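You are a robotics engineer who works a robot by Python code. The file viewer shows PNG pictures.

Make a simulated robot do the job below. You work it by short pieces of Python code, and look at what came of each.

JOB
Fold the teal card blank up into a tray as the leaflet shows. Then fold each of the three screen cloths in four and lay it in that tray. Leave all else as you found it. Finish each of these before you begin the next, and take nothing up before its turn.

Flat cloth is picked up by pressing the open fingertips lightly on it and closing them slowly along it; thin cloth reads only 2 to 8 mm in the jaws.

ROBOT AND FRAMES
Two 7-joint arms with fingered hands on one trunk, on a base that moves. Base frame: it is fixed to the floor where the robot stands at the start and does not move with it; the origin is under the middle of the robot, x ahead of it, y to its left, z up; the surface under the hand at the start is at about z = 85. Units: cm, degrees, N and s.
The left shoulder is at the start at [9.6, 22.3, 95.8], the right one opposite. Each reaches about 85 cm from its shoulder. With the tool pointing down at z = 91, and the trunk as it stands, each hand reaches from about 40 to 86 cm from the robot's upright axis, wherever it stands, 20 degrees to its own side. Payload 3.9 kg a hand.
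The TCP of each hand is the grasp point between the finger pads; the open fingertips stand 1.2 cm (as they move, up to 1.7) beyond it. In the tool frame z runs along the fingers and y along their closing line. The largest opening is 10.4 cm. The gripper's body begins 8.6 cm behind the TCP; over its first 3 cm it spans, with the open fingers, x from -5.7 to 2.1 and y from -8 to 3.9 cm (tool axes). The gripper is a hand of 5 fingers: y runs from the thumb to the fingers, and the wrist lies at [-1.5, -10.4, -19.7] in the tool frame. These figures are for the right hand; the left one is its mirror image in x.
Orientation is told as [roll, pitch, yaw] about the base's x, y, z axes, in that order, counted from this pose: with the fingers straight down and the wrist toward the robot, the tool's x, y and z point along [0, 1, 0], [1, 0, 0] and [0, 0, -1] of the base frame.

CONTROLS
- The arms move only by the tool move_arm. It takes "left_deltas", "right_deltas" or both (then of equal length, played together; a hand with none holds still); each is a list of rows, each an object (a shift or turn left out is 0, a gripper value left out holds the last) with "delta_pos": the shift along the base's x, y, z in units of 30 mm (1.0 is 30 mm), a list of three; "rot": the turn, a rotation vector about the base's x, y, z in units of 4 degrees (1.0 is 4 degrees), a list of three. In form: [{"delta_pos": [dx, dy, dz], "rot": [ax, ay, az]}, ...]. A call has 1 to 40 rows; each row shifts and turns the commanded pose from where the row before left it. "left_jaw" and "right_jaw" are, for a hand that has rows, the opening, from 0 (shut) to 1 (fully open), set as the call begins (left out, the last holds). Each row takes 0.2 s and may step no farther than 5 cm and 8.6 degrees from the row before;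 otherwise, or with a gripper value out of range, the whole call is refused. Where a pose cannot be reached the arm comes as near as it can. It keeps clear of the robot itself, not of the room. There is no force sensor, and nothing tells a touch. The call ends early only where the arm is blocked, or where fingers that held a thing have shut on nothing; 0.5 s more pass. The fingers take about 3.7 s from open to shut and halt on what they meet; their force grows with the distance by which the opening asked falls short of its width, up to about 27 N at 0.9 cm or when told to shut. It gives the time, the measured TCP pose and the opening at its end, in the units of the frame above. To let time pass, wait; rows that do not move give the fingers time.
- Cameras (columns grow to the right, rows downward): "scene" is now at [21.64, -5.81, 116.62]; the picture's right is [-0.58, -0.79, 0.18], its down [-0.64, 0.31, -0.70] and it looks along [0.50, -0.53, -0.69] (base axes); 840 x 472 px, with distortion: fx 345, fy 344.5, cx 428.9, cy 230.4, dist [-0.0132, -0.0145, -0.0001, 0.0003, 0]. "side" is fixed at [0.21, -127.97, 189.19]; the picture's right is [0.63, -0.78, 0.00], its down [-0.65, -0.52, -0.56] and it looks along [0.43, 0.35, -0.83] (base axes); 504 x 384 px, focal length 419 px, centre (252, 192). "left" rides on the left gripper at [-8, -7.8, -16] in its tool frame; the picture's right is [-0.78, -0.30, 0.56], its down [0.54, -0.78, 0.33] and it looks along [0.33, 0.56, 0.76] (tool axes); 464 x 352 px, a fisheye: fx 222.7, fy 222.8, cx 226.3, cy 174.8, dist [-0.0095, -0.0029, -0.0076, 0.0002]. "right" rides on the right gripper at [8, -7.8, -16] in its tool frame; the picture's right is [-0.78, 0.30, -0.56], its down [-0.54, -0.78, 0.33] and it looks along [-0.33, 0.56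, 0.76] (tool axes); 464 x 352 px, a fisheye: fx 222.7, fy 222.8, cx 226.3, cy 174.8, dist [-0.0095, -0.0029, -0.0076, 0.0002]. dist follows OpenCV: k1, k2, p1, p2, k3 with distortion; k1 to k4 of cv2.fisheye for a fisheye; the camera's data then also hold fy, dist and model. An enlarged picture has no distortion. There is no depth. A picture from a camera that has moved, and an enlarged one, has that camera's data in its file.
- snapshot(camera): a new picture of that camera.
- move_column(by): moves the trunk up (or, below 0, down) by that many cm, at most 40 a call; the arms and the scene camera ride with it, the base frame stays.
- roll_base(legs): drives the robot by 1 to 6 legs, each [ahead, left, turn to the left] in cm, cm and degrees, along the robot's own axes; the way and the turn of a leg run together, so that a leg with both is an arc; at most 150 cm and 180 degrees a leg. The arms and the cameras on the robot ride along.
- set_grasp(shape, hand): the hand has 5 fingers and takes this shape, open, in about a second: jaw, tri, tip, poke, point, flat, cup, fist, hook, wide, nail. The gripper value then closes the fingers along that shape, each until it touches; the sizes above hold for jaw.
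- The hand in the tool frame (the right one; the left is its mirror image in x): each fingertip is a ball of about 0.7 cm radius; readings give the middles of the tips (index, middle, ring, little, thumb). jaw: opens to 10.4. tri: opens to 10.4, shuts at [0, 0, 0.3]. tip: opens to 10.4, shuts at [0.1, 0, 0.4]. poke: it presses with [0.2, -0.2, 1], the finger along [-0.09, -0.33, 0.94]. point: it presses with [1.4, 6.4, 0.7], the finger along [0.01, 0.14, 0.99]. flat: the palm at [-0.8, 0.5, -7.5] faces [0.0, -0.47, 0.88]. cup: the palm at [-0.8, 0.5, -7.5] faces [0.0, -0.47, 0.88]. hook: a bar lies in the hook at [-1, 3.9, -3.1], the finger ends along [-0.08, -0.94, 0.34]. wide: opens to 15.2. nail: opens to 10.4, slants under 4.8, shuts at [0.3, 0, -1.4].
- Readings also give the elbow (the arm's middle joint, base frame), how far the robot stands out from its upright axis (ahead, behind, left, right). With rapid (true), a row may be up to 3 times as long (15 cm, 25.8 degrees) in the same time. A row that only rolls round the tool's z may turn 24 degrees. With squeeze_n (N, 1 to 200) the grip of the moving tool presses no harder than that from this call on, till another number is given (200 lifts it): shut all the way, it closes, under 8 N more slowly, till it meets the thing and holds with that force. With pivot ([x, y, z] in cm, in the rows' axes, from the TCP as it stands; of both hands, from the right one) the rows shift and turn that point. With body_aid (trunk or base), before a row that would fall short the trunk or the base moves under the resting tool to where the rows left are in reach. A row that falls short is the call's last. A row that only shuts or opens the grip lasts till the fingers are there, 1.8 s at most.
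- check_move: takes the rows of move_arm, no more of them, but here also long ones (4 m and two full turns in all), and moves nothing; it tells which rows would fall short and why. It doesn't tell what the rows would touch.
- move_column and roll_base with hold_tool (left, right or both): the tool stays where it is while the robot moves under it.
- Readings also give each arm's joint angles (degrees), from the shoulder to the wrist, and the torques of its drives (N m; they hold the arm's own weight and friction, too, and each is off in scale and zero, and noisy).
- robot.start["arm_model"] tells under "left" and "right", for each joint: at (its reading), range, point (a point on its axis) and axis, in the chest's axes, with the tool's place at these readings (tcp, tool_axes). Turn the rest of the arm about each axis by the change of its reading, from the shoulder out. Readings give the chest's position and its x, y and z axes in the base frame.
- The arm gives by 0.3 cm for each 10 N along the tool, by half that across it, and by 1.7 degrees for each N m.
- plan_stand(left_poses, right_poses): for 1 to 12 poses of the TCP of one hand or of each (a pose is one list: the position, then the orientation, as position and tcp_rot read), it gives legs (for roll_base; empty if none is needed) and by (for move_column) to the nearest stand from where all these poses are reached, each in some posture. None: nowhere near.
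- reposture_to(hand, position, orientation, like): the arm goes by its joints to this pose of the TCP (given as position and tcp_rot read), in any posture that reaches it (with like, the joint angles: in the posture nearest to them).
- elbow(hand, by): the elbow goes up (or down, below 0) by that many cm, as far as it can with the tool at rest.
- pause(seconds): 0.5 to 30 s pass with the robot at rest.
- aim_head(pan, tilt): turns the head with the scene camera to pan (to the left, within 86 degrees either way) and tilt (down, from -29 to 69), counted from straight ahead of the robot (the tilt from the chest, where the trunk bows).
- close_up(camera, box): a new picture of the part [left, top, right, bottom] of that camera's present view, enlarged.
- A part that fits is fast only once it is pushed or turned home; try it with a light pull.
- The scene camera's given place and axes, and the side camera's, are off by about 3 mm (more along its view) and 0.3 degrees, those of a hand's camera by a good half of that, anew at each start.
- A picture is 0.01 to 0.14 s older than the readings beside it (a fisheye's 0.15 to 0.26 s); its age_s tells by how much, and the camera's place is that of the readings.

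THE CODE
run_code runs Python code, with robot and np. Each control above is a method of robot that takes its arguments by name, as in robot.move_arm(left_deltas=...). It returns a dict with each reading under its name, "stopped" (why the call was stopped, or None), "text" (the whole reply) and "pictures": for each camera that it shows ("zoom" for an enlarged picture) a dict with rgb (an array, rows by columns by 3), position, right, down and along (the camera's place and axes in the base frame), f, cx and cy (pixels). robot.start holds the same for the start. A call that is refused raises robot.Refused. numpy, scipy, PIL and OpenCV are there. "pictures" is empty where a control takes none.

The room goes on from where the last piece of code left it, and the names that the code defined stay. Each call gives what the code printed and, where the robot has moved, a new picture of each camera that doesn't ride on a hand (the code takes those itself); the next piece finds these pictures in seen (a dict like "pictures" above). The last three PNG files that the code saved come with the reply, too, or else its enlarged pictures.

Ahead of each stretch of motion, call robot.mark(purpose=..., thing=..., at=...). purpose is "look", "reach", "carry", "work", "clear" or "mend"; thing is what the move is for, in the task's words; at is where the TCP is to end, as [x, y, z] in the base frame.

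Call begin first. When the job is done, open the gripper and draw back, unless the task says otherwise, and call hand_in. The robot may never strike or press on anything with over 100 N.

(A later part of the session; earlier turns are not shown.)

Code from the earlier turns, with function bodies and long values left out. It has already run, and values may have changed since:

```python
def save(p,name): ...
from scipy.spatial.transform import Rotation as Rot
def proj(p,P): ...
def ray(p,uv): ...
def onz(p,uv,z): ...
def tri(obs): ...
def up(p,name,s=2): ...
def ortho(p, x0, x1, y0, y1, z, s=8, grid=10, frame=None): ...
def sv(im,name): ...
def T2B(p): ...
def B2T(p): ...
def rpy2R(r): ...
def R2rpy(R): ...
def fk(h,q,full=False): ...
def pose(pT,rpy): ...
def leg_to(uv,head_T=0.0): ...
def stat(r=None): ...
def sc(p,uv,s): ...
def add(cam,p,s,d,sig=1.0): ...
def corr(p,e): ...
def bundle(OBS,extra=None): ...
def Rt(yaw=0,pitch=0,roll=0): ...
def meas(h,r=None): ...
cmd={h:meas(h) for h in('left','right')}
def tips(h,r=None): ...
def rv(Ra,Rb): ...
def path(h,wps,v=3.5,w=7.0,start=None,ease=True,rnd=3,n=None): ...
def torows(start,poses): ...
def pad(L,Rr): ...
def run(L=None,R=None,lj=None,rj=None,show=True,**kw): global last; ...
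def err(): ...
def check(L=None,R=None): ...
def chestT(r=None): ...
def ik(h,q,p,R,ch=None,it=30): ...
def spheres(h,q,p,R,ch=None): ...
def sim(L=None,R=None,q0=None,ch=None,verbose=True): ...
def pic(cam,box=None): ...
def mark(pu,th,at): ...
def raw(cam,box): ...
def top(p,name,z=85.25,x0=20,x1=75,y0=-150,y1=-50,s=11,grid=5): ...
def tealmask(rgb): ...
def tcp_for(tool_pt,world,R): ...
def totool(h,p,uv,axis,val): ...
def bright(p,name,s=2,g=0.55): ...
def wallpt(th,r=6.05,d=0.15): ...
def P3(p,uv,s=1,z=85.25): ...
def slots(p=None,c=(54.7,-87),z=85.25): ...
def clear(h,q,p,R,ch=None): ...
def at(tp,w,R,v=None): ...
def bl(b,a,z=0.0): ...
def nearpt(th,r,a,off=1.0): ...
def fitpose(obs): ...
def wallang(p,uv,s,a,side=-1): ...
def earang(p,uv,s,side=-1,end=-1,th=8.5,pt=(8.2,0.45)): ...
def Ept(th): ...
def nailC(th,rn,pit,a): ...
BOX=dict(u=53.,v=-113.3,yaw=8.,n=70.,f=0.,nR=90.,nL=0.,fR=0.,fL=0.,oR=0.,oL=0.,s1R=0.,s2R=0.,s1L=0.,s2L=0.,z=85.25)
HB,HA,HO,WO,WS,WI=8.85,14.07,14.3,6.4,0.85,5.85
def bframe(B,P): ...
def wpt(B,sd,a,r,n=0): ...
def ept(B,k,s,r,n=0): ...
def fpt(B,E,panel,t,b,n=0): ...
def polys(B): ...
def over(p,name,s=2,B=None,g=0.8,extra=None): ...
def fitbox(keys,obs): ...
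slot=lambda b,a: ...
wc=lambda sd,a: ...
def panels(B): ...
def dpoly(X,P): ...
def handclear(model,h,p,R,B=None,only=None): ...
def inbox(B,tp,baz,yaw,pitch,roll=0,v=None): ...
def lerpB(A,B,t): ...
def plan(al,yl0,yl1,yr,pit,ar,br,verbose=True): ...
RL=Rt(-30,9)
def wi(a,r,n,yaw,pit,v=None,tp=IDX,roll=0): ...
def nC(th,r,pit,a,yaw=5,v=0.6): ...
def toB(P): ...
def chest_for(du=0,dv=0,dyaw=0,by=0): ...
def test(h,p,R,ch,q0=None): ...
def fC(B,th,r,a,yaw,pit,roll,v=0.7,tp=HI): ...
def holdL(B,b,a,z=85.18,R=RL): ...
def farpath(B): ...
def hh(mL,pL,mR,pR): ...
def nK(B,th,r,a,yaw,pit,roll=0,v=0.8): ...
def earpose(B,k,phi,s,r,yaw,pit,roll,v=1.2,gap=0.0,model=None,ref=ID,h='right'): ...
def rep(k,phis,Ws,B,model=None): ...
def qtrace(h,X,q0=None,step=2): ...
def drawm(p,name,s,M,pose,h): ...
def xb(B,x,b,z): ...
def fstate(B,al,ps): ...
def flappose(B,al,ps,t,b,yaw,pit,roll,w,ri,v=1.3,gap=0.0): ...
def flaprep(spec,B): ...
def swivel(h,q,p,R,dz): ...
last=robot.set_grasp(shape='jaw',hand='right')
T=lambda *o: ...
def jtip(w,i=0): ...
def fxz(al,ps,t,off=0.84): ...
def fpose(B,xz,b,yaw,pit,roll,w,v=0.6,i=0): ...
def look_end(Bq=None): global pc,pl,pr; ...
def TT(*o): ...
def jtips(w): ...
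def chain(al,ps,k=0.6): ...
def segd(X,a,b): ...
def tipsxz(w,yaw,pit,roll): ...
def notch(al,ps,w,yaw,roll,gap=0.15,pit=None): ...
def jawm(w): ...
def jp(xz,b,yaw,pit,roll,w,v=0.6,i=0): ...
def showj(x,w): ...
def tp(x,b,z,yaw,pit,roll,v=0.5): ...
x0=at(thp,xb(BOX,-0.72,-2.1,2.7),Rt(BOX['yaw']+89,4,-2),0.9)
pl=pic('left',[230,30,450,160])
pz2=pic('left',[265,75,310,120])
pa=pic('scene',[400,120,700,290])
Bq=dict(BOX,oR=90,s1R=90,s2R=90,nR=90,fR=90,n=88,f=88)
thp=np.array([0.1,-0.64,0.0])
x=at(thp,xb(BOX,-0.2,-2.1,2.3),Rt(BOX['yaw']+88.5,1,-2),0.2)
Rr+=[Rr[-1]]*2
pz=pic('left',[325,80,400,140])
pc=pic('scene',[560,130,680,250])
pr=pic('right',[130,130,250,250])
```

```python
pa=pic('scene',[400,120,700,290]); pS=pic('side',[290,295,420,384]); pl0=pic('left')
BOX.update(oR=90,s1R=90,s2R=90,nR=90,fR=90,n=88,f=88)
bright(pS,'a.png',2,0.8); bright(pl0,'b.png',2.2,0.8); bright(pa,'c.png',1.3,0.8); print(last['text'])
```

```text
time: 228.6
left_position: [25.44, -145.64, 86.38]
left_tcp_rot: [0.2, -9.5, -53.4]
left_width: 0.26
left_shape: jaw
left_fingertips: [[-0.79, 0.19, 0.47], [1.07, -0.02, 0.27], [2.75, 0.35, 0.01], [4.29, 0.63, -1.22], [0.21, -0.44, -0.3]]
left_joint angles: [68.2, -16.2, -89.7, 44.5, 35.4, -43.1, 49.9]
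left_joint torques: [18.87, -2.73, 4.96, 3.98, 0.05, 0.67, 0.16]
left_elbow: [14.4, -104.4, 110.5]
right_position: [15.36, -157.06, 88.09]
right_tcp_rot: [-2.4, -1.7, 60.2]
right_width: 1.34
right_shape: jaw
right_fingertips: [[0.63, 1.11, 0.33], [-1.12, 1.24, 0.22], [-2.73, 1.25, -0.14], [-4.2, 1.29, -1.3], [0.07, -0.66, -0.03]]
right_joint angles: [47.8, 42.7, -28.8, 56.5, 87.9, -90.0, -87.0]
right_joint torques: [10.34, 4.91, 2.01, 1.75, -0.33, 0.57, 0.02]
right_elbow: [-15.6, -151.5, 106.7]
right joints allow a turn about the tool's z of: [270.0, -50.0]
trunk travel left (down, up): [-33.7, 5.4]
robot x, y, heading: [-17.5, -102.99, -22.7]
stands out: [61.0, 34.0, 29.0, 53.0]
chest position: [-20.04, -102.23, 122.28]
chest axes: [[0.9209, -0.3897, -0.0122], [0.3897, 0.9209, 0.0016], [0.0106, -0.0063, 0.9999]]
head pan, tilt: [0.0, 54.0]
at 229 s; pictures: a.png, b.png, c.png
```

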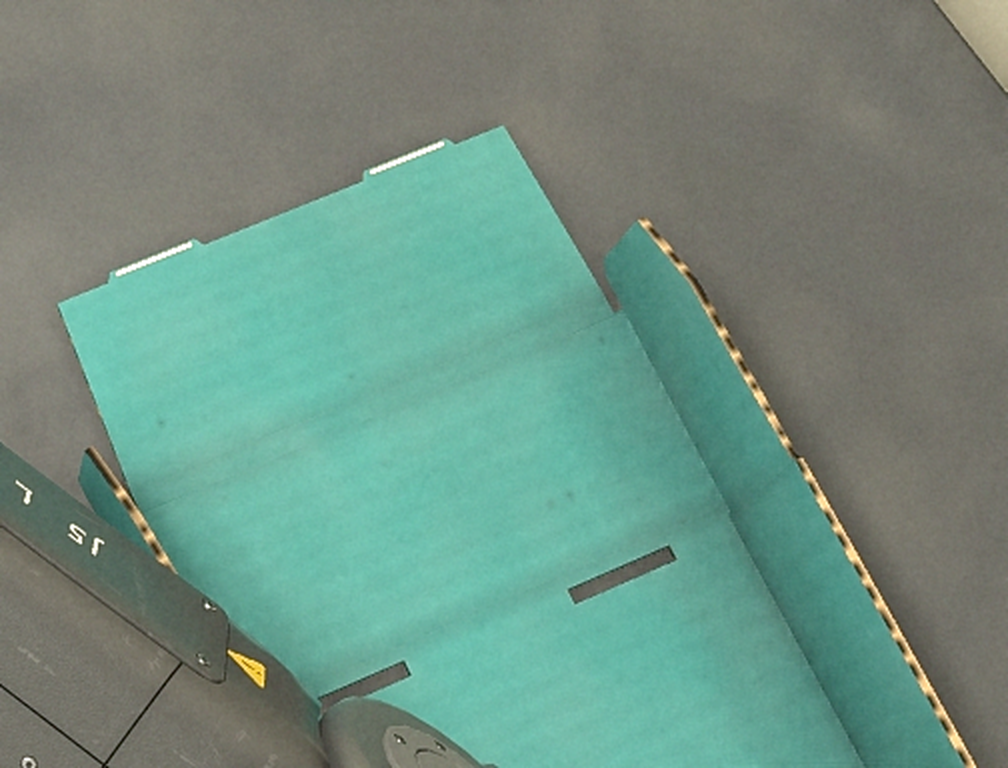

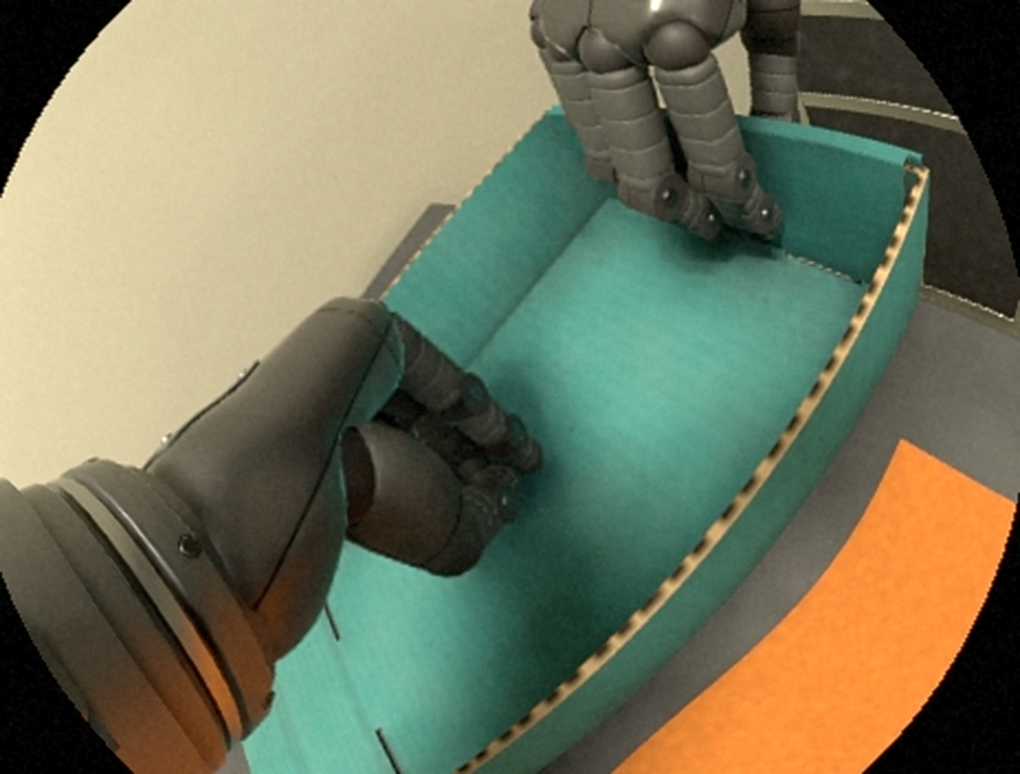

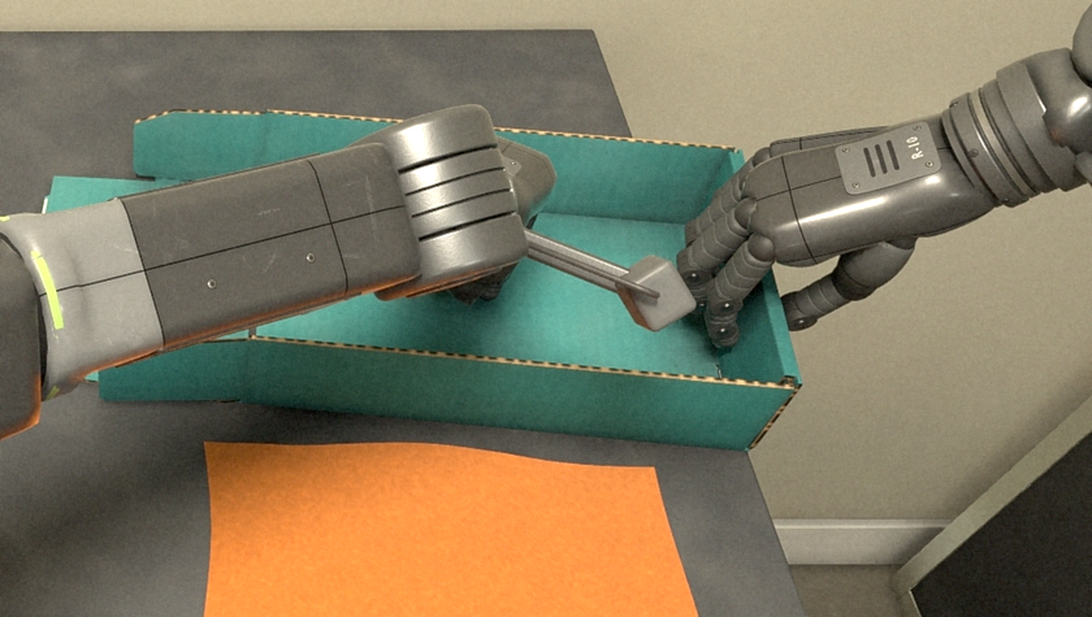

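```python
fitbox(['u','v','yaw','n','f'],[(slot(1,1),pS,(622,574),2),(slot(1,1),pl0,(331,618),2.2),(lambda B:fpt(B,'L',2,WI,-8.08),pS,(59,303),2),(lambda B:fpt(B,'L',2,WI,8.08),pS,(503,126),2),(lambda B:fpt(B,'L',2,WI,8.08),pa,(53,177),1.3),(lambda B:bframe(B,[-HB-0.1,-HO,-0.3])[0],pa,(750,449),1.3),(wc('n',1),pa,(250,338),1.3),(wc('f',1),pS,(803,459),2),(wc('f',1),pa,(268,111),1.3),(wc('n',-1),pa,(793,386),1.3)])
B0=dict(BOX); pm,Rm=meas('right'); Rz=lambda a:Rot.from_euler('z',a,degrees=True).as_matrix()
rel=Rz(-B0['yaw'])@(pm-[B0['u'],B0['v'],0]); Rrel=Rz(-B0['yaw'])@Rm; print(rel)
def held(u,v,yaw,dz): return (Rz(yaw)@rel+[u,v,dz],Rz(yaw)@Rrel)
y0=B0['yaw']; y1=-184.0; N=34
Rr=[]; ext=[]
ss=np.linspace(0,1,N+1)[1:]; ss=ss-np.sin(2*np.pi*ss)/(2*np.pi)*0.55
for s in ss:
    u=B0['u']+(40.7-B0['u'])*s-3.0*np.sin(np.pi*s); v=B0['v']+(-117.4-B0['v'])*s-1.0*np.sin(np.pi*s); yw=y0+(y1-y0)*s
    dz=min(3.0,1.2+14*s,0.8+22*(1-s)); Rr.append(held(u,v,yw,dz))
    Bq=dict(B0,u=u,v=v,yaw=yw); ext.append(max(fpt(Bq,'L',2,WI,b)[0] for b in(-8.1,8.1)))
print(max(ext), max(np.linalg.norm(rv(Rr[i][1],Rr[i+1][1])) for i in range(N-1)))
pre=[held(B0['u'],B0['v'],y0,z) for z in (-0.25,0,0,0.2,0.7)]
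Rall=pre+Rr
Lh=path('left',[(cmd['left'][0]+[0,0.5,7],RL,2.6),((38,-106,108),Rt(-25,12),4),((33,-82,121),Rt(-15,15),4)])
print(len(Lh)); q=sim(Lh,Rall); qtrace('right',Rall,step=4); qtrace('left',Lh,step=3); check(Lh,Rall)
```

```text
{'u': 41.1, 'v': -116.6, 'yaw': -6.6, 'n': 90.0, 'f': 89.0} res [0.11 0.15 0.11 0.03 0.06 0.22 0.08 0.17 0.17 0.09]
[ -2.31 -14.35  88.09]
66.79042498306865 8.073090591238966
17
39 rows {'left -ikerr': (-0.0, 38, ''), 'left elbowbend': (44.2, 0, ''), 'left limit': (6.4, 0, 2), 'left leaflet': (3.9, 5, 'fore'), 'left wall': (23.9, 2, 'palm'), 'left table': (8.9, 0, 'palm'), 'right -ikerr': (-1.6, 24, ''), 'right elbowbend': (4.0, 38, ''), 'right limit': (2.0, 24, 6), 'right leaflet': (8.7, 30, 'wrist'), 'right wall': (12.4, 38, 'cam'), 'right table': (1.5, 25, 'upper'), 'arms': (10.4, 0, ('palm', 'palm'))}
   left end q [ 94  44 -64 119  62 -86  56] elbow [ 11.68 -49.99 124.71]
   right end q [ 75 -21  -5   4 -34 -99 117] elbow [  17.   -104.16  116.05]
0 [ 48  42 -29  55  88 -90 -88] 0.0 [   7 -137  107]
4 [ 48  43 -29  56  88 -91 -87] 0.0 [   7 -138  107]
8 [ 37  50 -24  75  90 -83 -70] 0.0 [   1 -141  106]
12 [ 22  59 -17  97  86 -69 -45] 0.0 [  -5 -144  107]
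16 [  6  64 -13 121  61 -58   0] 0.0 [ -10 -145  108]
20 [ 12  44 -25 135  21 -88  41] 0.0 [  -6 -138   99]
24 [  23   15  -37  122  -12 -113   57] 1.1 [   1 -123   93]
28 [  27  -16  -22   94  -46 -113   59] 0.0 [   3 -107   95]
32 [  43  -21  -13   65  -49 -113   81] 0.9 [   9 -104  101]
36 [  59  -21  -10   36  -40 -110  103] 0.2 [  14 -104  108]
38 [ 75 -21  -5   4 -34 -99 117] 0.7 [  17 -104  116]
0 [ 69 -17 -89  44  36 -44  49] 0.0 [ 16 -83 111]
3 [ 75 -11 -86  57  39 -53  51] 0.0 [ 18 -80 114]
6 [ 82   1 -82  81  41 -67  58] 0.0 [ 19 -73 117]
9 [ 87  14 -77  99  45 -77  61] 0.0 [ 19 -65 121]
12 [ 91  29 -71 112  52 -83  60] 0.0 [ 17 -57 123]
15 [ 94  42 -65 119  61 -86  57] 0.0 [ 12 -51 125]
16 [ 94  44 -64 119  62 -86  56] 0.0 [ 12 -50 125]
every row is in reach
left fingertips at the last pose, as now bent (base frame): [[30.3, -111.4, 120.5], [31.3, -109.7, 120.6], [32.5, -108.7, 121.0], [33.4, -107.3, 122.2], [30.3, -110.1, 121.0]]
right fingertips at the last pose, as now bent (base frame): [[32.2, -135.7, 88.6], [30.6, -135.0, 88.8], [29.2, -134.3, 89.2], [28.0, -133.6, 90.4], [32.6, -133.9, 88.9]]
at 229 s; pictures: scene, side
```

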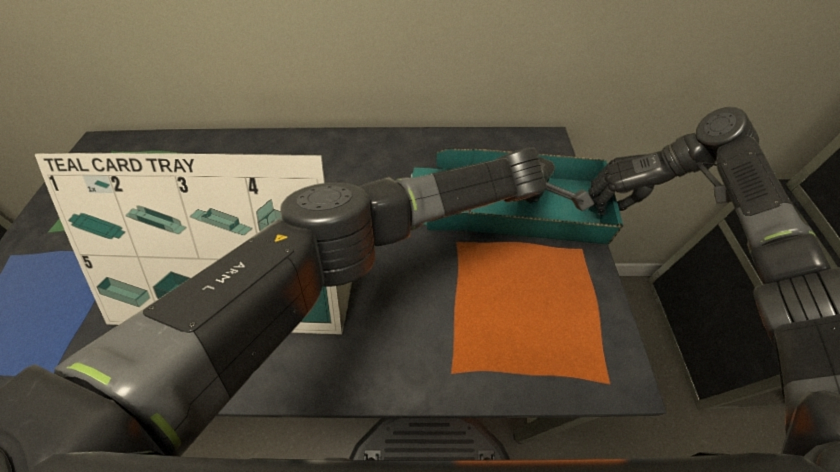

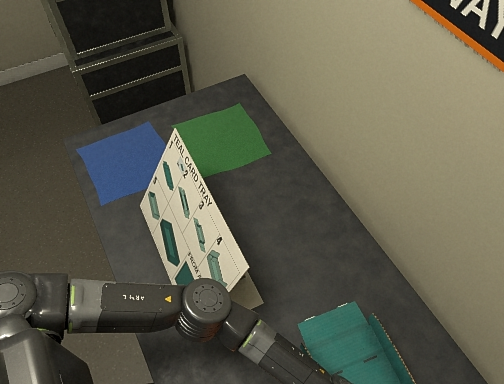

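```python
def turn(uf,vf,y1,N=33):
    out=[]; ss=np.linspace(0,1,N+1)[1:]; ss=ss-np.sin(2*np.pi*ss)/(2*np.pi)*0.5
    for s in ss:
        u=B0['u']+(uf-B0['u'])*s-2.3*np.sin(np.pi*s); v=B0['v']+(vf-B0['v'])*s-1.0*np.sin(np.pi*s); yw=y0+(y1-y0)*s
        dz=min(3.0,1.2+14*s,0.8+22*(1-s)); out.append(held(u,v,yw,dz))
    return out
for dz in (6,11):
  q0=swivel('right',last['right_joint angles'],*cmd['right'],dz)
  for uf,vf,y1 in ((40.4,-118.8,-181),):
    Rall=pre+turn(uf,vf,y1); print(dz,uf,vf,y1); sim(Lh,Rall,q0={'right':q0}); qtrace('right',Rall,q0=q0,step=4)
```

```text
6 40.4 -118.8 -181
38 rows {'left -ikerr': (-0.0, 37, ''), 'left elbowbend': (44.2, 0, ''), 'left limit': (6.4, 0, 2), 'left leaflet': (3.9, 5, 'fore'), 'left wall': (23.9, 2, 'palm'), 'left table': (8.9, 0, 'palm'), 'right -ikerr': (-0.6, 25, ''), 'right elbowbend': (33.6, 37, ''), 'right limit': (2.0, 25, 6), 'right leaflet': (9.9, 30, 'wrist'), 'right wall': (13.9, 37, 'cam'), 'right table': (9.8, 0, 'palm'), 'arms': (10.4, 0, ('palm', 'palm'))}
   left end q [ 94  44 -64 119  62 -86  56] elbow [ 11.68 -49.99 124.71]
   right end q [  76   -5  -88   34   51 -107  129] elbow [  18.45 -110.97  114.11]
0 [ 63  52 -68  55 115 -75 -91] 0.0 [   7 -141  113]
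4 [ 64  52 -68  56 115 -76 -90] 0.0 [   7 -141  113]
8 [ 60  63 -68  77 114 -63 -72] 0.0 [   1 -145  115]
12 [ 57  75 -71  99 104 -46 -44] 0.0 [  -4 -147  117]
16 [ 55  80 -74 122  59 -40  20] 0.0 [  -6 -148  118]
20 [ 51  63 -72 134  27 -77  72] 0.0 [   0 -144  112]
24 [  53   35  -71  121   23 -112   97] 0.0 [  10 -133  106]
28 [  74   20  -89   94   45 -113  127] 0.0 [  17 -125  113]
32 [  76    9  -89   68   51 -113  132] 0.0 [  19 -119  114]
36 [  76   -2  -88   42   51 -109  130] 0.0 [  19 -113  114]
37 [  76   -5  -88   34   51 -107  129] 0.0 [  18 -111  114]
11 40.4 -118.8 -181
38 rows {'left -ikerr': (-0.0, 37, ''), 'left elbowbend': (44.2, 0, ''), 'left limit': (6.4, 0, 2), 'left leaflet': (3.9, 5, 'fore'), 'left wall': (23.9, 2, 'palm'), 'left table': (8.9, 0, 'palm'), 'right -ikerr': (-0.0, 37, ''), 'right elbowbend': (33.6, 37, ''), 'right limit': (3.2, 31, 6), 'right leaflet': (9.9, 30, 'wrist'), 'right wall': (13.9, 37, 'cam'), 'right table': (9.8, 0, 'palm'), 'arms': (10.4, 0, ('palm', 'palm'))}
   left end q [ 94  44 -64 119  62 -86  56] elbow [ 11.68 -49.99 124.71]
   right end q [  77   -5  -90   34   54 -106  129] elbow [  18.53 -110.97  114.43]
0 [  80   52 -102   55  138  -66  -98] 0.0 [   8 -141  118]
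4 [  81   53 -102   56  138  -67  -97] 0.0 [   8 -141  118]
8 [  85   64 -105   77  133  -53  -80] 0.0 [   3 -145  120]
12 [  92   75 -113   99  116  -36  -49] 0.0 [  -2 -147  122]
16 [  95   79 -118  122   57  -33   27] 0.0 [  -5 -148  122]
20 [  85   63 -111  134   29  -69   88] 0.0 [   4 -144  120]
24 [  80   36 -102  121   40  -99  118] 0.0 [  14 -134  117]
28 [  78   20  -95   94   50 -110  130] 0.0 [  18 -125  115]
32 [  77    9  -91   68   53 -112  133] 0.0 [  19 -119  115]
36 [  77   -2  -90   42   54 -108  131] 0.0 [  19 -113  114]
37 [  77   -5  -90   34   54 -106  129] 0.0 [  19 -111  114]
at 229 s; pictures: none, as the robot has not moved
```

```python
import inspect
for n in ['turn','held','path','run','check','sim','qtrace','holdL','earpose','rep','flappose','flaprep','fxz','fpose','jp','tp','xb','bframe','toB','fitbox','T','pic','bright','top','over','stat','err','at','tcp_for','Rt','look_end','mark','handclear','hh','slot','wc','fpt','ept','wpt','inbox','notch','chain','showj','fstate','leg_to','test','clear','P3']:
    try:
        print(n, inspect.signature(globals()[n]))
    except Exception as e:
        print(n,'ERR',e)
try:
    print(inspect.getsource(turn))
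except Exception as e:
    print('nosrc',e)
print(BOX)
stat()
p=pic('scene'); bright(p,'a.png',1.5,1.0)
p2=pic('side'); bright(p2,'b.png',2,1.0)
```

```text
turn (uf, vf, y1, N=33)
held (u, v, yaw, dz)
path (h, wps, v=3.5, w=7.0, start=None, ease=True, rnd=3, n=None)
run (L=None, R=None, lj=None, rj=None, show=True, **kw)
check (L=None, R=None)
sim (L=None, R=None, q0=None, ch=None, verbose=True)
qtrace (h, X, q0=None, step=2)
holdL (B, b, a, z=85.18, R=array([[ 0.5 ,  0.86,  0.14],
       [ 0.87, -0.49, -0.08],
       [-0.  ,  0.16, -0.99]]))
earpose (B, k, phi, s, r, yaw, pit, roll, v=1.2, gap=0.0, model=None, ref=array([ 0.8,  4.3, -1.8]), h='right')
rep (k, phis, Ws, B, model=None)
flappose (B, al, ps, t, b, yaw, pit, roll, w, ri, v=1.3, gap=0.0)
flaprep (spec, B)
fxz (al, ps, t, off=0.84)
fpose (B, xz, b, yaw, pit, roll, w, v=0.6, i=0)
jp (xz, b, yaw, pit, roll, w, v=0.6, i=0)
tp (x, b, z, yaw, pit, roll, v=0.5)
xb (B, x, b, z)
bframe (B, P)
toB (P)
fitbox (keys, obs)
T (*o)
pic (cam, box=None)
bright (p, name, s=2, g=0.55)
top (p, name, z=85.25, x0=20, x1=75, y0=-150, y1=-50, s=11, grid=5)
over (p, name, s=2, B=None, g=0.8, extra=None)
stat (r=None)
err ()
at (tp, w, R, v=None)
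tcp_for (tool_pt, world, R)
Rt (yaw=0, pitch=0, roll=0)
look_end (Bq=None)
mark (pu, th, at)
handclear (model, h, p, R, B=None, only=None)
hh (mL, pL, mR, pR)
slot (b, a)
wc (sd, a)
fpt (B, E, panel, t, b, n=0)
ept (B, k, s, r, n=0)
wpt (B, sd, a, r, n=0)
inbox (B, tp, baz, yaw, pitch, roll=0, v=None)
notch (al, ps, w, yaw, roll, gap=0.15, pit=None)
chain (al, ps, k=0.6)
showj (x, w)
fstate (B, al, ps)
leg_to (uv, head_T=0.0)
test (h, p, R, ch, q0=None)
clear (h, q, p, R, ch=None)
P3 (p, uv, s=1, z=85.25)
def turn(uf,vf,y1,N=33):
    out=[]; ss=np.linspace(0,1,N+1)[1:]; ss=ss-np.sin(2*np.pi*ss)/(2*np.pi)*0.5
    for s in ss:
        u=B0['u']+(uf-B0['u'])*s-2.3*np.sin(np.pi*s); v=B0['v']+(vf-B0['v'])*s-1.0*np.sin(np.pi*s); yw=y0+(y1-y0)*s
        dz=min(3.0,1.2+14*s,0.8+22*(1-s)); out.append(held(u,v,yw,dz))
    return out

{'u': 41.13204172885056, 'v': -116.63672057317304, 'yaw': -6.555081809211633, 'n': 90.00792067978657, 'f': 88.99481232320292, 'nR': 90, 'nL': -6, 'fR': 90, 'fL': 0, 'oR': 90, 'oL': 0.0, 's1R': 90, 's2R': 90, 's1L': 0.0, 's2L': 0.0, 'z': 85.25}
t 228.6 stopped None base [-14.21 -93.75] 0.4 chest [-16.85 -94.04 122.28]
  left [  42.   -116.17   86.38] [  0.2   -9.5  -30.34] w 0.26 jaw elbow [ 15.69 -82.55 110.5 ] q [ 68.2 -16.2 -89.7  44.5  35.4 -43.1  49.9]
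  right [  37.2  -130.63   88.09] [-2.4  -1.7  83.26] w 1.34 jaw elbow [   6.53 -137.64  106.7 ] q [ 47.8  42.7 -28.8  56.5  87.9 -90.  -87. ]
at 229 s; pictures: a.png, b.png
```

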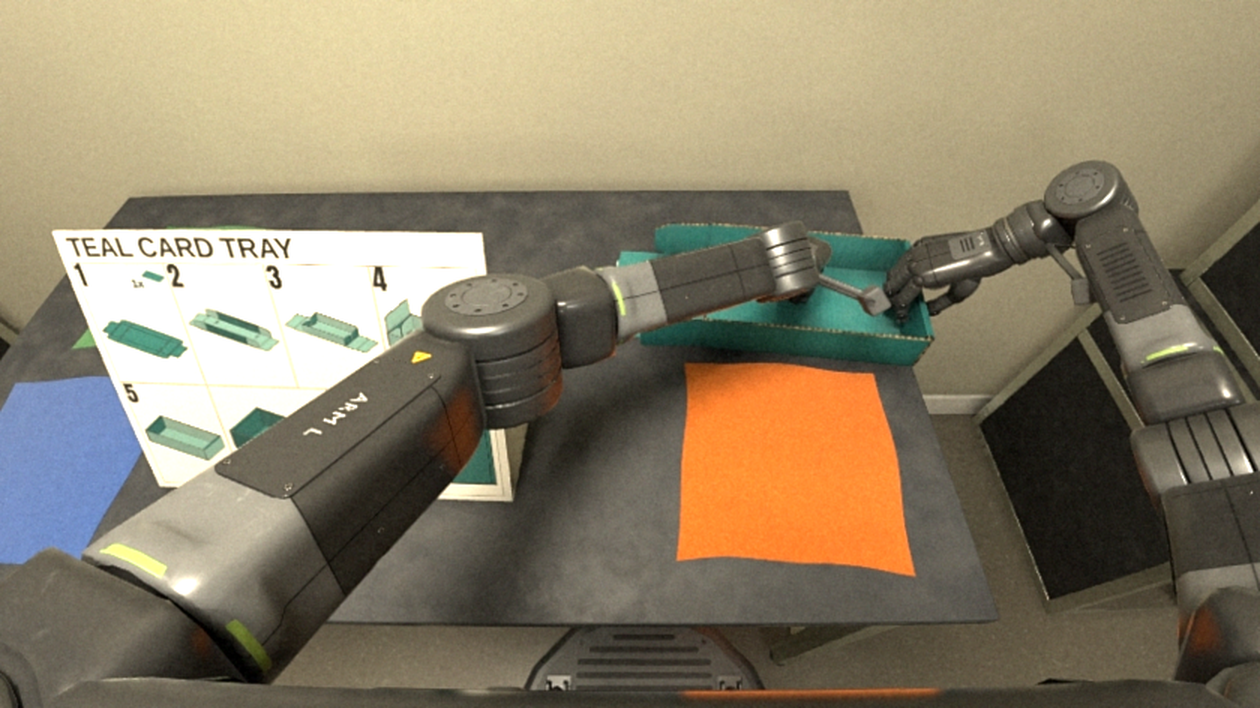

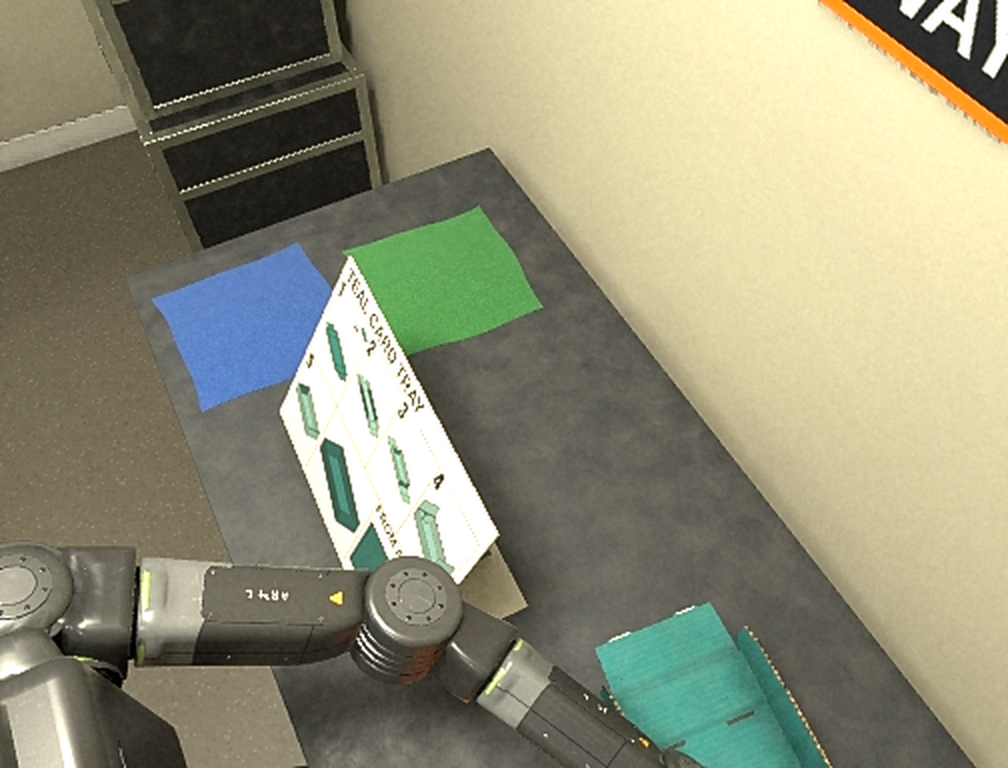

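```python
print(HB,HA,HO,WO,WS,WI)
for x in pre: print(x[0],R2rpy(x[1]))
for x in Lh[::2]: print('L',x[0],R2rpy(x[1]))
```

```text
8.85 14.07 14.3 6.4 0.85 5.85
[  37.2  -130.63   87.84] [-2.4  -1.7  83.26]
[  37.2  -130.63   88.09] [-2.4  -1.7  83.26]
[  37.2  -130.63   88.09] [-2.4  -1.7  83.26]
[  37.2  -130.63   88.29] [-2.4  -1.7  83.26]
[  37.2  -130.63   88.79] [-2.4  -1.7  83.26]
L [  42.03 -116.31   87.21] [ -0.    -9.44 -30.39]
L [  41.99 -115.93   91.31] [  0.    -9.19 -30.09]
L [  41.07 -113.52   96.87] [  0.02  -9.71 -28.81]
L [  39.39 -109.4   102.97] [  0.03 -10.97 -26.73]
L [  37.8  -104.6   108.34] [  0.03 -12.1  -24.46]
L [ 36.4  -98.33 112.16] [  0.06 -12.96 -21.82]
L [ 35.04 -91.8  115.69] [  0.07 -13.78 -19.1 ]
L [ 33.68 -85.27 119.23] [  0.03 -14.59 -16.37]
L [ 33. -82. 121.] [  0. -15. -15.]
at 229 s; pictures: none, as the robot has not moved
```

```python
mark('work','teal card blank (turn it to close the other end)',held(40.4,-118.8,-181,0)[0])
last=robot.elbow(hand='right',by=10.5); err(); stat()
Rall=pre+turn(40.4,-118.8,-181)
sim(Lh,Rall); qtrace('right',Rall,step=4)
check(Lh,Rall)
```

```text
t 230.4 chest [-16.87 -94.07 122.3 ]
  left [  41.94 -116.22   86.39] err [-0.08  0.15  0.  ] [ 0.17 -0.1   0.13] w 0.36 elb [ 15.69 -82.55 110.5 ] q [ 68 -16 -90  44  35 -43  50] tq [19.42 -1.98  5.15  3.54]
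  right [  37.2 -130.6   88.1] err [0.07 0.16 0.54] [ 0.37 -0.25  0.24] w 1.34 elb [   7.8  -141.12  116.9 ] q [ 76  53 -94  56 132 -68 -95] tq [11.37  1.52  3.   -0.27]
t 230.4 stopped None base [-14.21 -93.75] 0.4 chest [-16.87 -94.07 122.3 ]
  left [  41.94 -116.22   86.39] [  0.2   -9.5  -30.34] w 0.36 jaw elbow [ 15.69 -82.55 110.5 ] q [ 68.1 -16.2 -89.7  44.5  35.4 -43.1  50. ]
  right [  37.2 -130.6   88.1] [-2.2  -1.4  83.36] w 1.34 jaw elbow [   7.8  -141.12  116.9 ] q [ 76.3  53.1 -93.9  56.4 131.9 -68.2 -94.8]
38 rows {'left -ikerr': (-0.0, 37, ''), 'left elbowbend': (44.1, 0, ''), 'left limit': (6.4, 0, 2), 'left leaflet': (3.9, 5, 'fore'), 'left wall': (23.9, 2, 'palm'), 'left table': (8.9, 0, 'palm'), 'right -ikerr': (-0.0, 37, ''), 'right elbowbend': (33.3, 37, ''), 'right limit': (2.0, 28, 6), 'right leaflet': (9.9, 30, 'wrist'), 'right wall': (13.9, 37, 'cam'), 'right table': (9.8, 0, 'palm'), 'arms': (10.4, 0, ('palm', 'palm'))}
   left end q [ 94  44 -64 119  62 -86  56] elbow [ 11.64 -49.99 124.74]
   right end q [  76   -6  -88   33   51 -107  128] elbow [  18.41 -110.92  114.11]
0 [ 76  53 -94  55 133 -68 -96] 0.0 [   8 -141  117]
4 [ 77  53 -94  56 132 -69 -95] 0.0 [   8 -141  117]
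8 [ 79  65 -96  77 128 -55 -78] 0.0 [   3 -145  119]
12 [  83   75 -102   99  112  -39  -48] 0.0 [  -3 -147  121]
16 [  84   80 -107  122   57  -35   25] 0.0 [  -5 -148  121]
20 [  77   64 -102  134   28  -71   84] 0.0 [   3 -145  118]
24 [  74   37  -94  120   37 -103  113] 0.0 [  13 -134  114]
28 [  74   20  -89   94   45 -113  127] 0.0 [  17 -125  113]
32 [  76    8  -89   68   51 -113  132] 0.0 [  19 -119  114]
36 [  76   -2  -88   42   51 -109  130] 0.0 [  19 -113  114]
37 [  76   -6  -88   33   51 -107  128] 0.0 [  18 -111  114]
every row is in reach
left fingertips at the last pose, as now bent (base frame): [[30.1, -111.1, 120.5], [31.4, -109.8, 120.6], [32.5, -108.7, 121.0], [33.4, -107.3, 122.2], [30.2, -109.8, 120.9]]
right fingertips at the last pose, as now bent (base frame): [[30.7, -136.3, 88.6], [29.3, -135.9, 88.8], [27.7, -135.2, 89.2], [26.4, -134.4, 90.4], [31.1, -134.5, 88.9]]
at 230 s; pictures: scene, side
```

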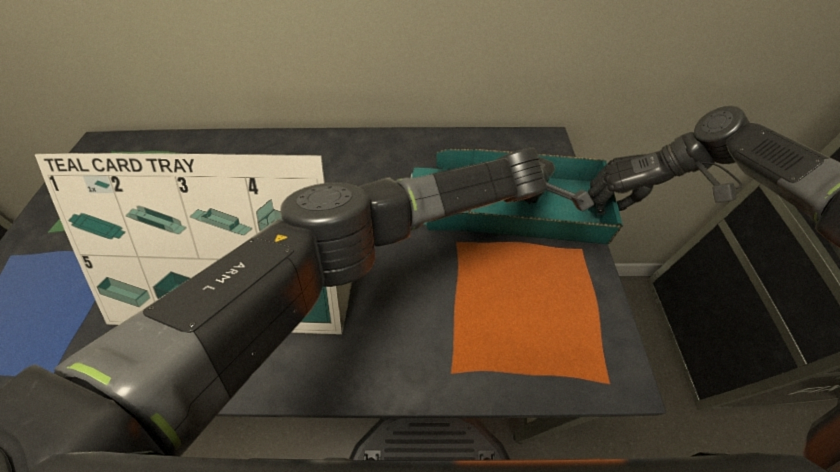

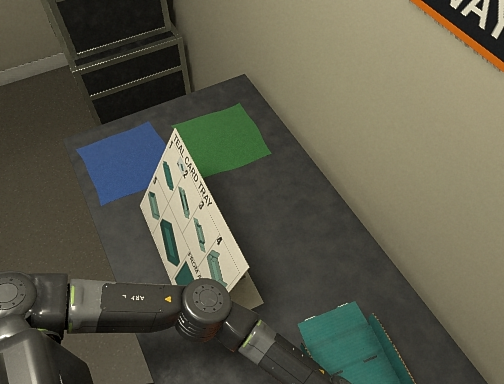

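```python
mark('carry','teal card blank (turn it to close the other end)',held(40.4,-118.8,-181,0)[0])
run(Lh,Rall[:17])
p=pic('scene',[380,90,740,330]); bright(p,'a.png',1.3,0.7)
p2=pic('side',[290,260,440,384]); bright(p2,'b.png',1.6,0.7)
```

```text
t 234.9 chest [-16.8  -93.94 122.29]
  left [ 33.01 -81.82 120.82] err [ 0.01  0.18 -0.18] [ 0.28 -0.08  0.04] w 0.0 elb [ 11.3  -49.53 125.2 ] q [ 96  45 -65 120  63 -85  56] tq [17.02  0.5   8.45  0.31]
  right [  25.36 -123.29   91.13] err [-0.14  0.11  0.04] [-0.09 -0.05  0.24] w 1.0 elb [  -5.53 -148.1   120.5 ] q [  80   80 -102  122   57  -36   25] tq [8.53 2.27 6.18 1.53]
at 235 s; pictures: scene, side, a.png, b.png
```

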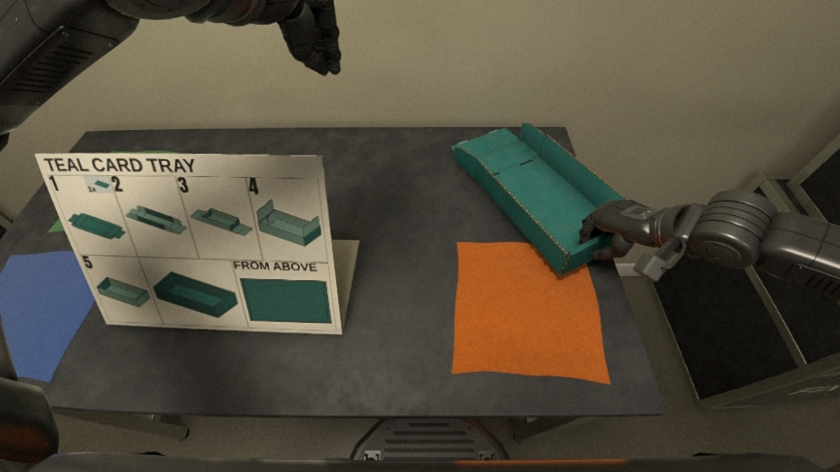

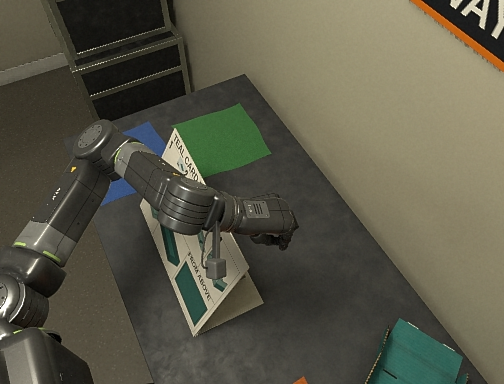

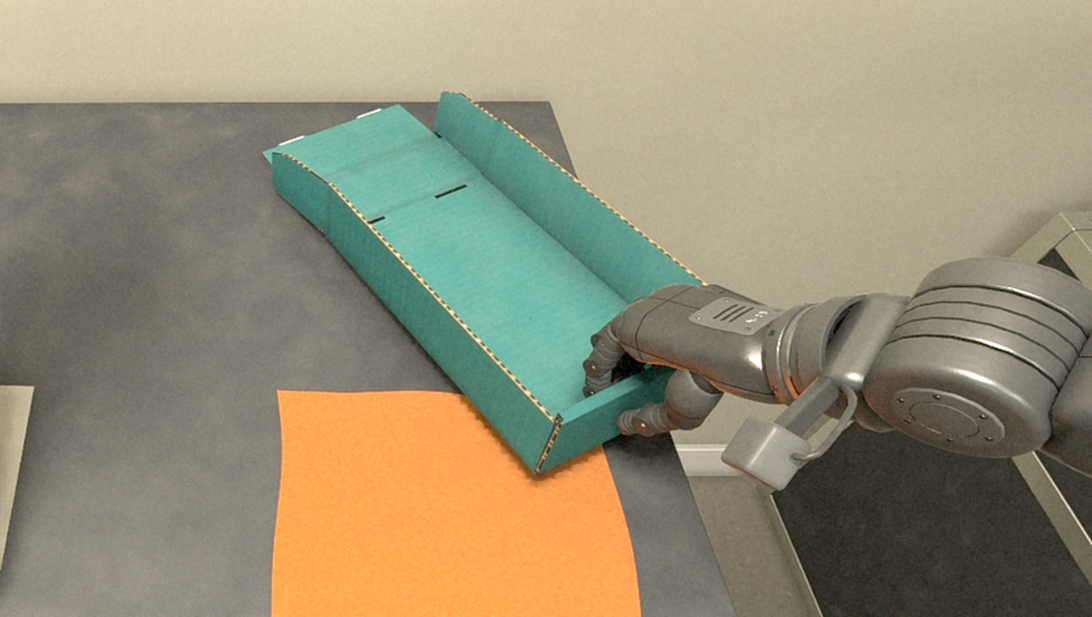

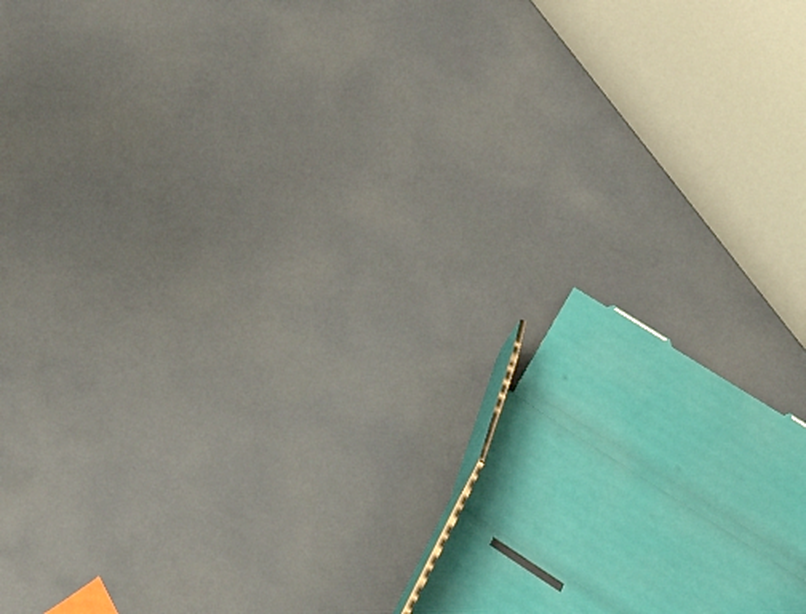

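```python
pR,RR=meas('right'); Rz_=RR@Rrel.T; yw=np.degrees(np.arctan2(Rz_[1,0],Rz_[0,0])); c=pR-Rz(yw)@rel
print(yw,c)
Bx=dict(BOX,u=c[0],v=c[1],yaw=yw,z=85.25+c[2])
over(p,'a.png',1.3,Bx); over(p2,'b.png',1.6,Bx)
print(T((p,(399,105),1.3),(p2,(574,289),1.6)) if 0 else '')
X,r=tri([sc(p,(263,153),1.3),sc(p2,(574,289),1.6)]); print(B2T(X),r, fpt(Bx,'L',2,WI,-8.08))
```

```text
-59.25804815523271 [  38.87 -117.94    3.04]

[ 59.47 -99.23  85.32] [np.float64(0.002352304874341032), np.float64(0.002352304874355634)] [ 58.29 -96.99  88.29]
at 235 s; pictures: a.png, b.png
```

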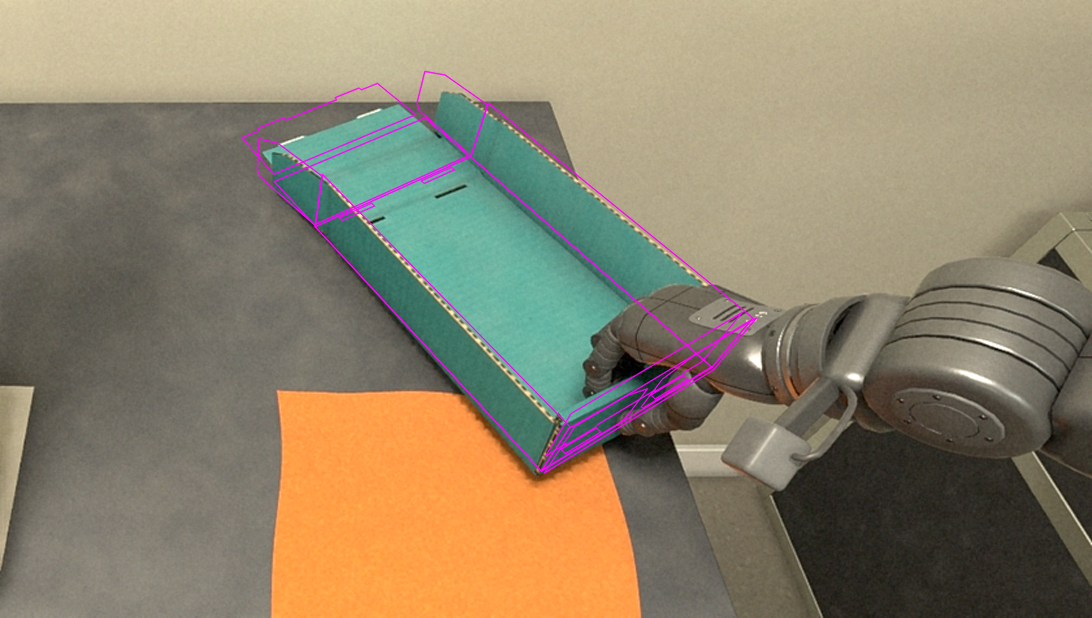

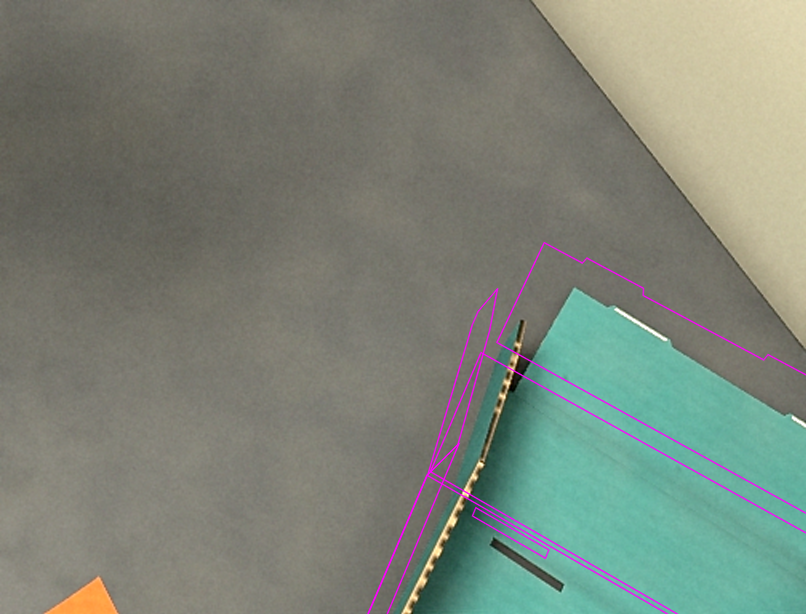

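```python
run(None,Rall[17:])
p=pic('scene',[400,100,740,330]); 
pR,RR=meas('right'); Rz_=RR@Rrel.T; yw=np.degrees(np.arctan2(Rz_[1,0],Rz_[0,0])); c=pR-Rz(yw)@rel
print(yw,c)
Bx=dict(BOX,u=c[0],v=c[1],yaw=yw,z=85.25)
over(p,'a.png',1.3,Bx)
p2=pic('side',[290,260,440,384]); over(p2,'b.png',1.6,Bx)
```

```text
t 240.3 chest [-16.63 -93.69 122.31]
  left [ 33.03 -81.64 120.81] err [ 0.03  0.36 -0.19] [ 0.19 -0.05  0.01] w 0.0 elb [ 11.17 -49.48 125.6 ] q [ 97  45 -66 120  63 -84  57] tq [17.21 -0.17  8.65 -0.36]
  right [  42.74 -104.41   88.86] err [-0.22  0.08 -0.03] [-0.1  -0.1  -0.05] w 0.95 elb [  19.01 -111.79  115.7 ] q [  79   -4  -99   37   63 -105  133] tq [19.4  -0.52  2.97 -0.36]
178.948059267772 [  40.17 -118.71    0.77]
at 240 s; pictures: scene, side, a.png, b.png
```

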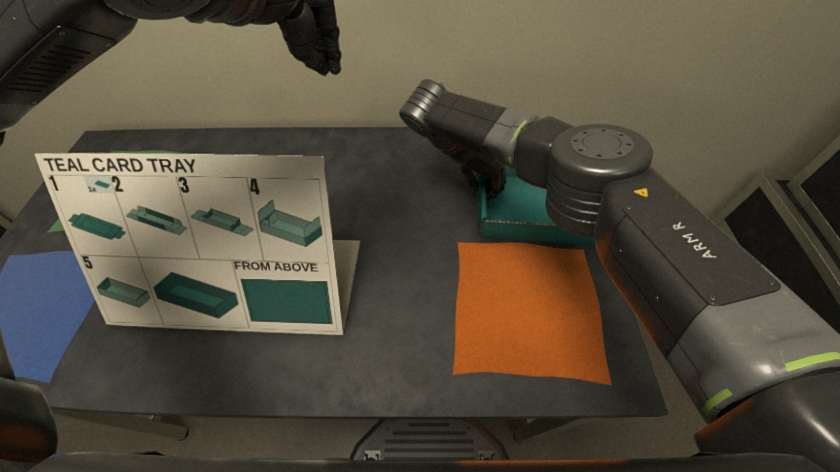

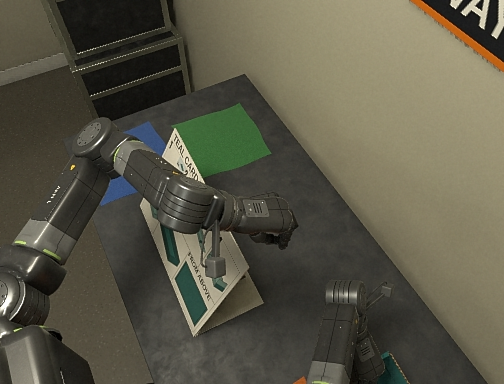

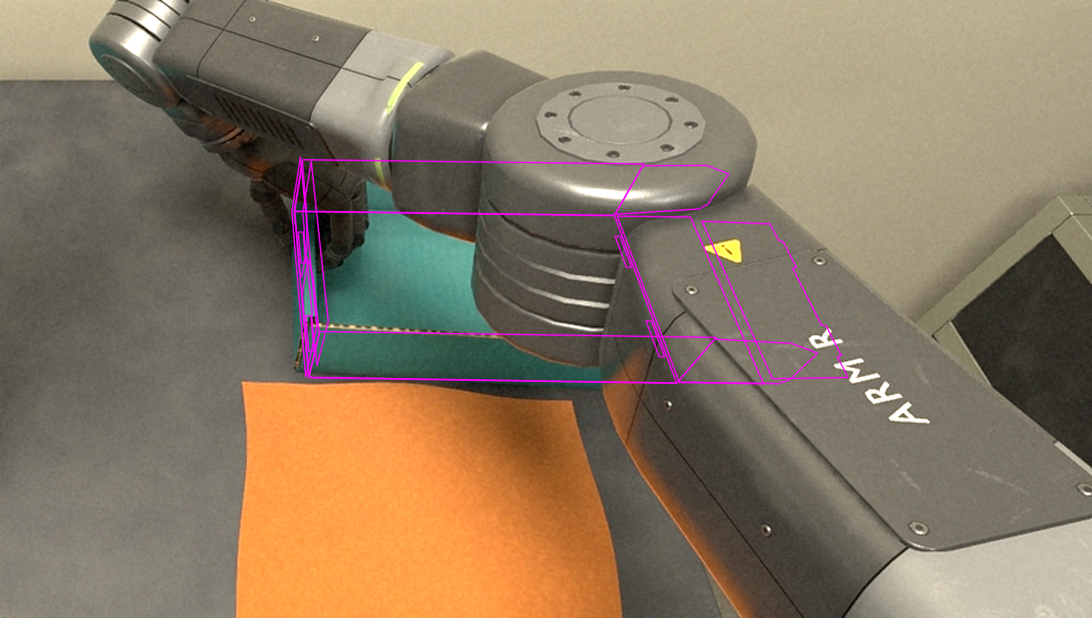

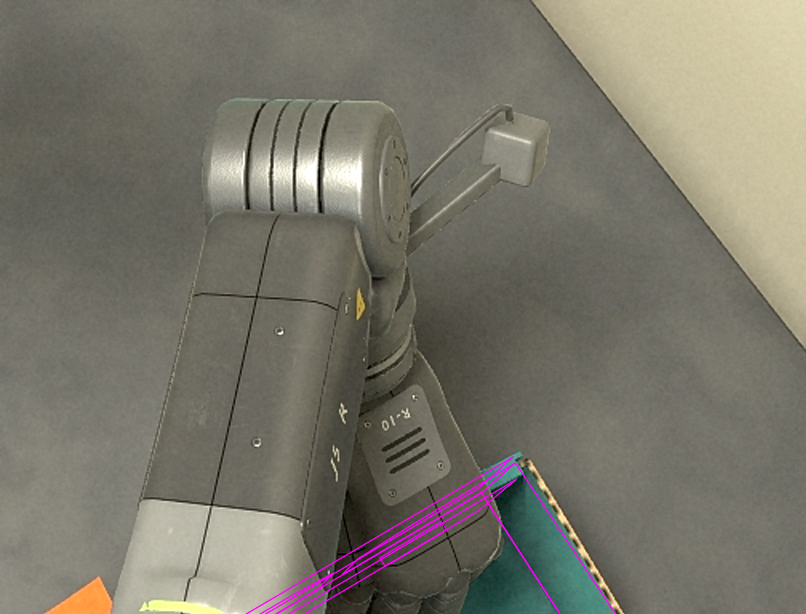

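```python
pr=pic('right'); pl=pic('left')
over(pr,'a.png',2.4,Bx); over(pl,'b.png',2.4,Bx)
```

```text
at 240 s; pictures: a.png, b.png
```

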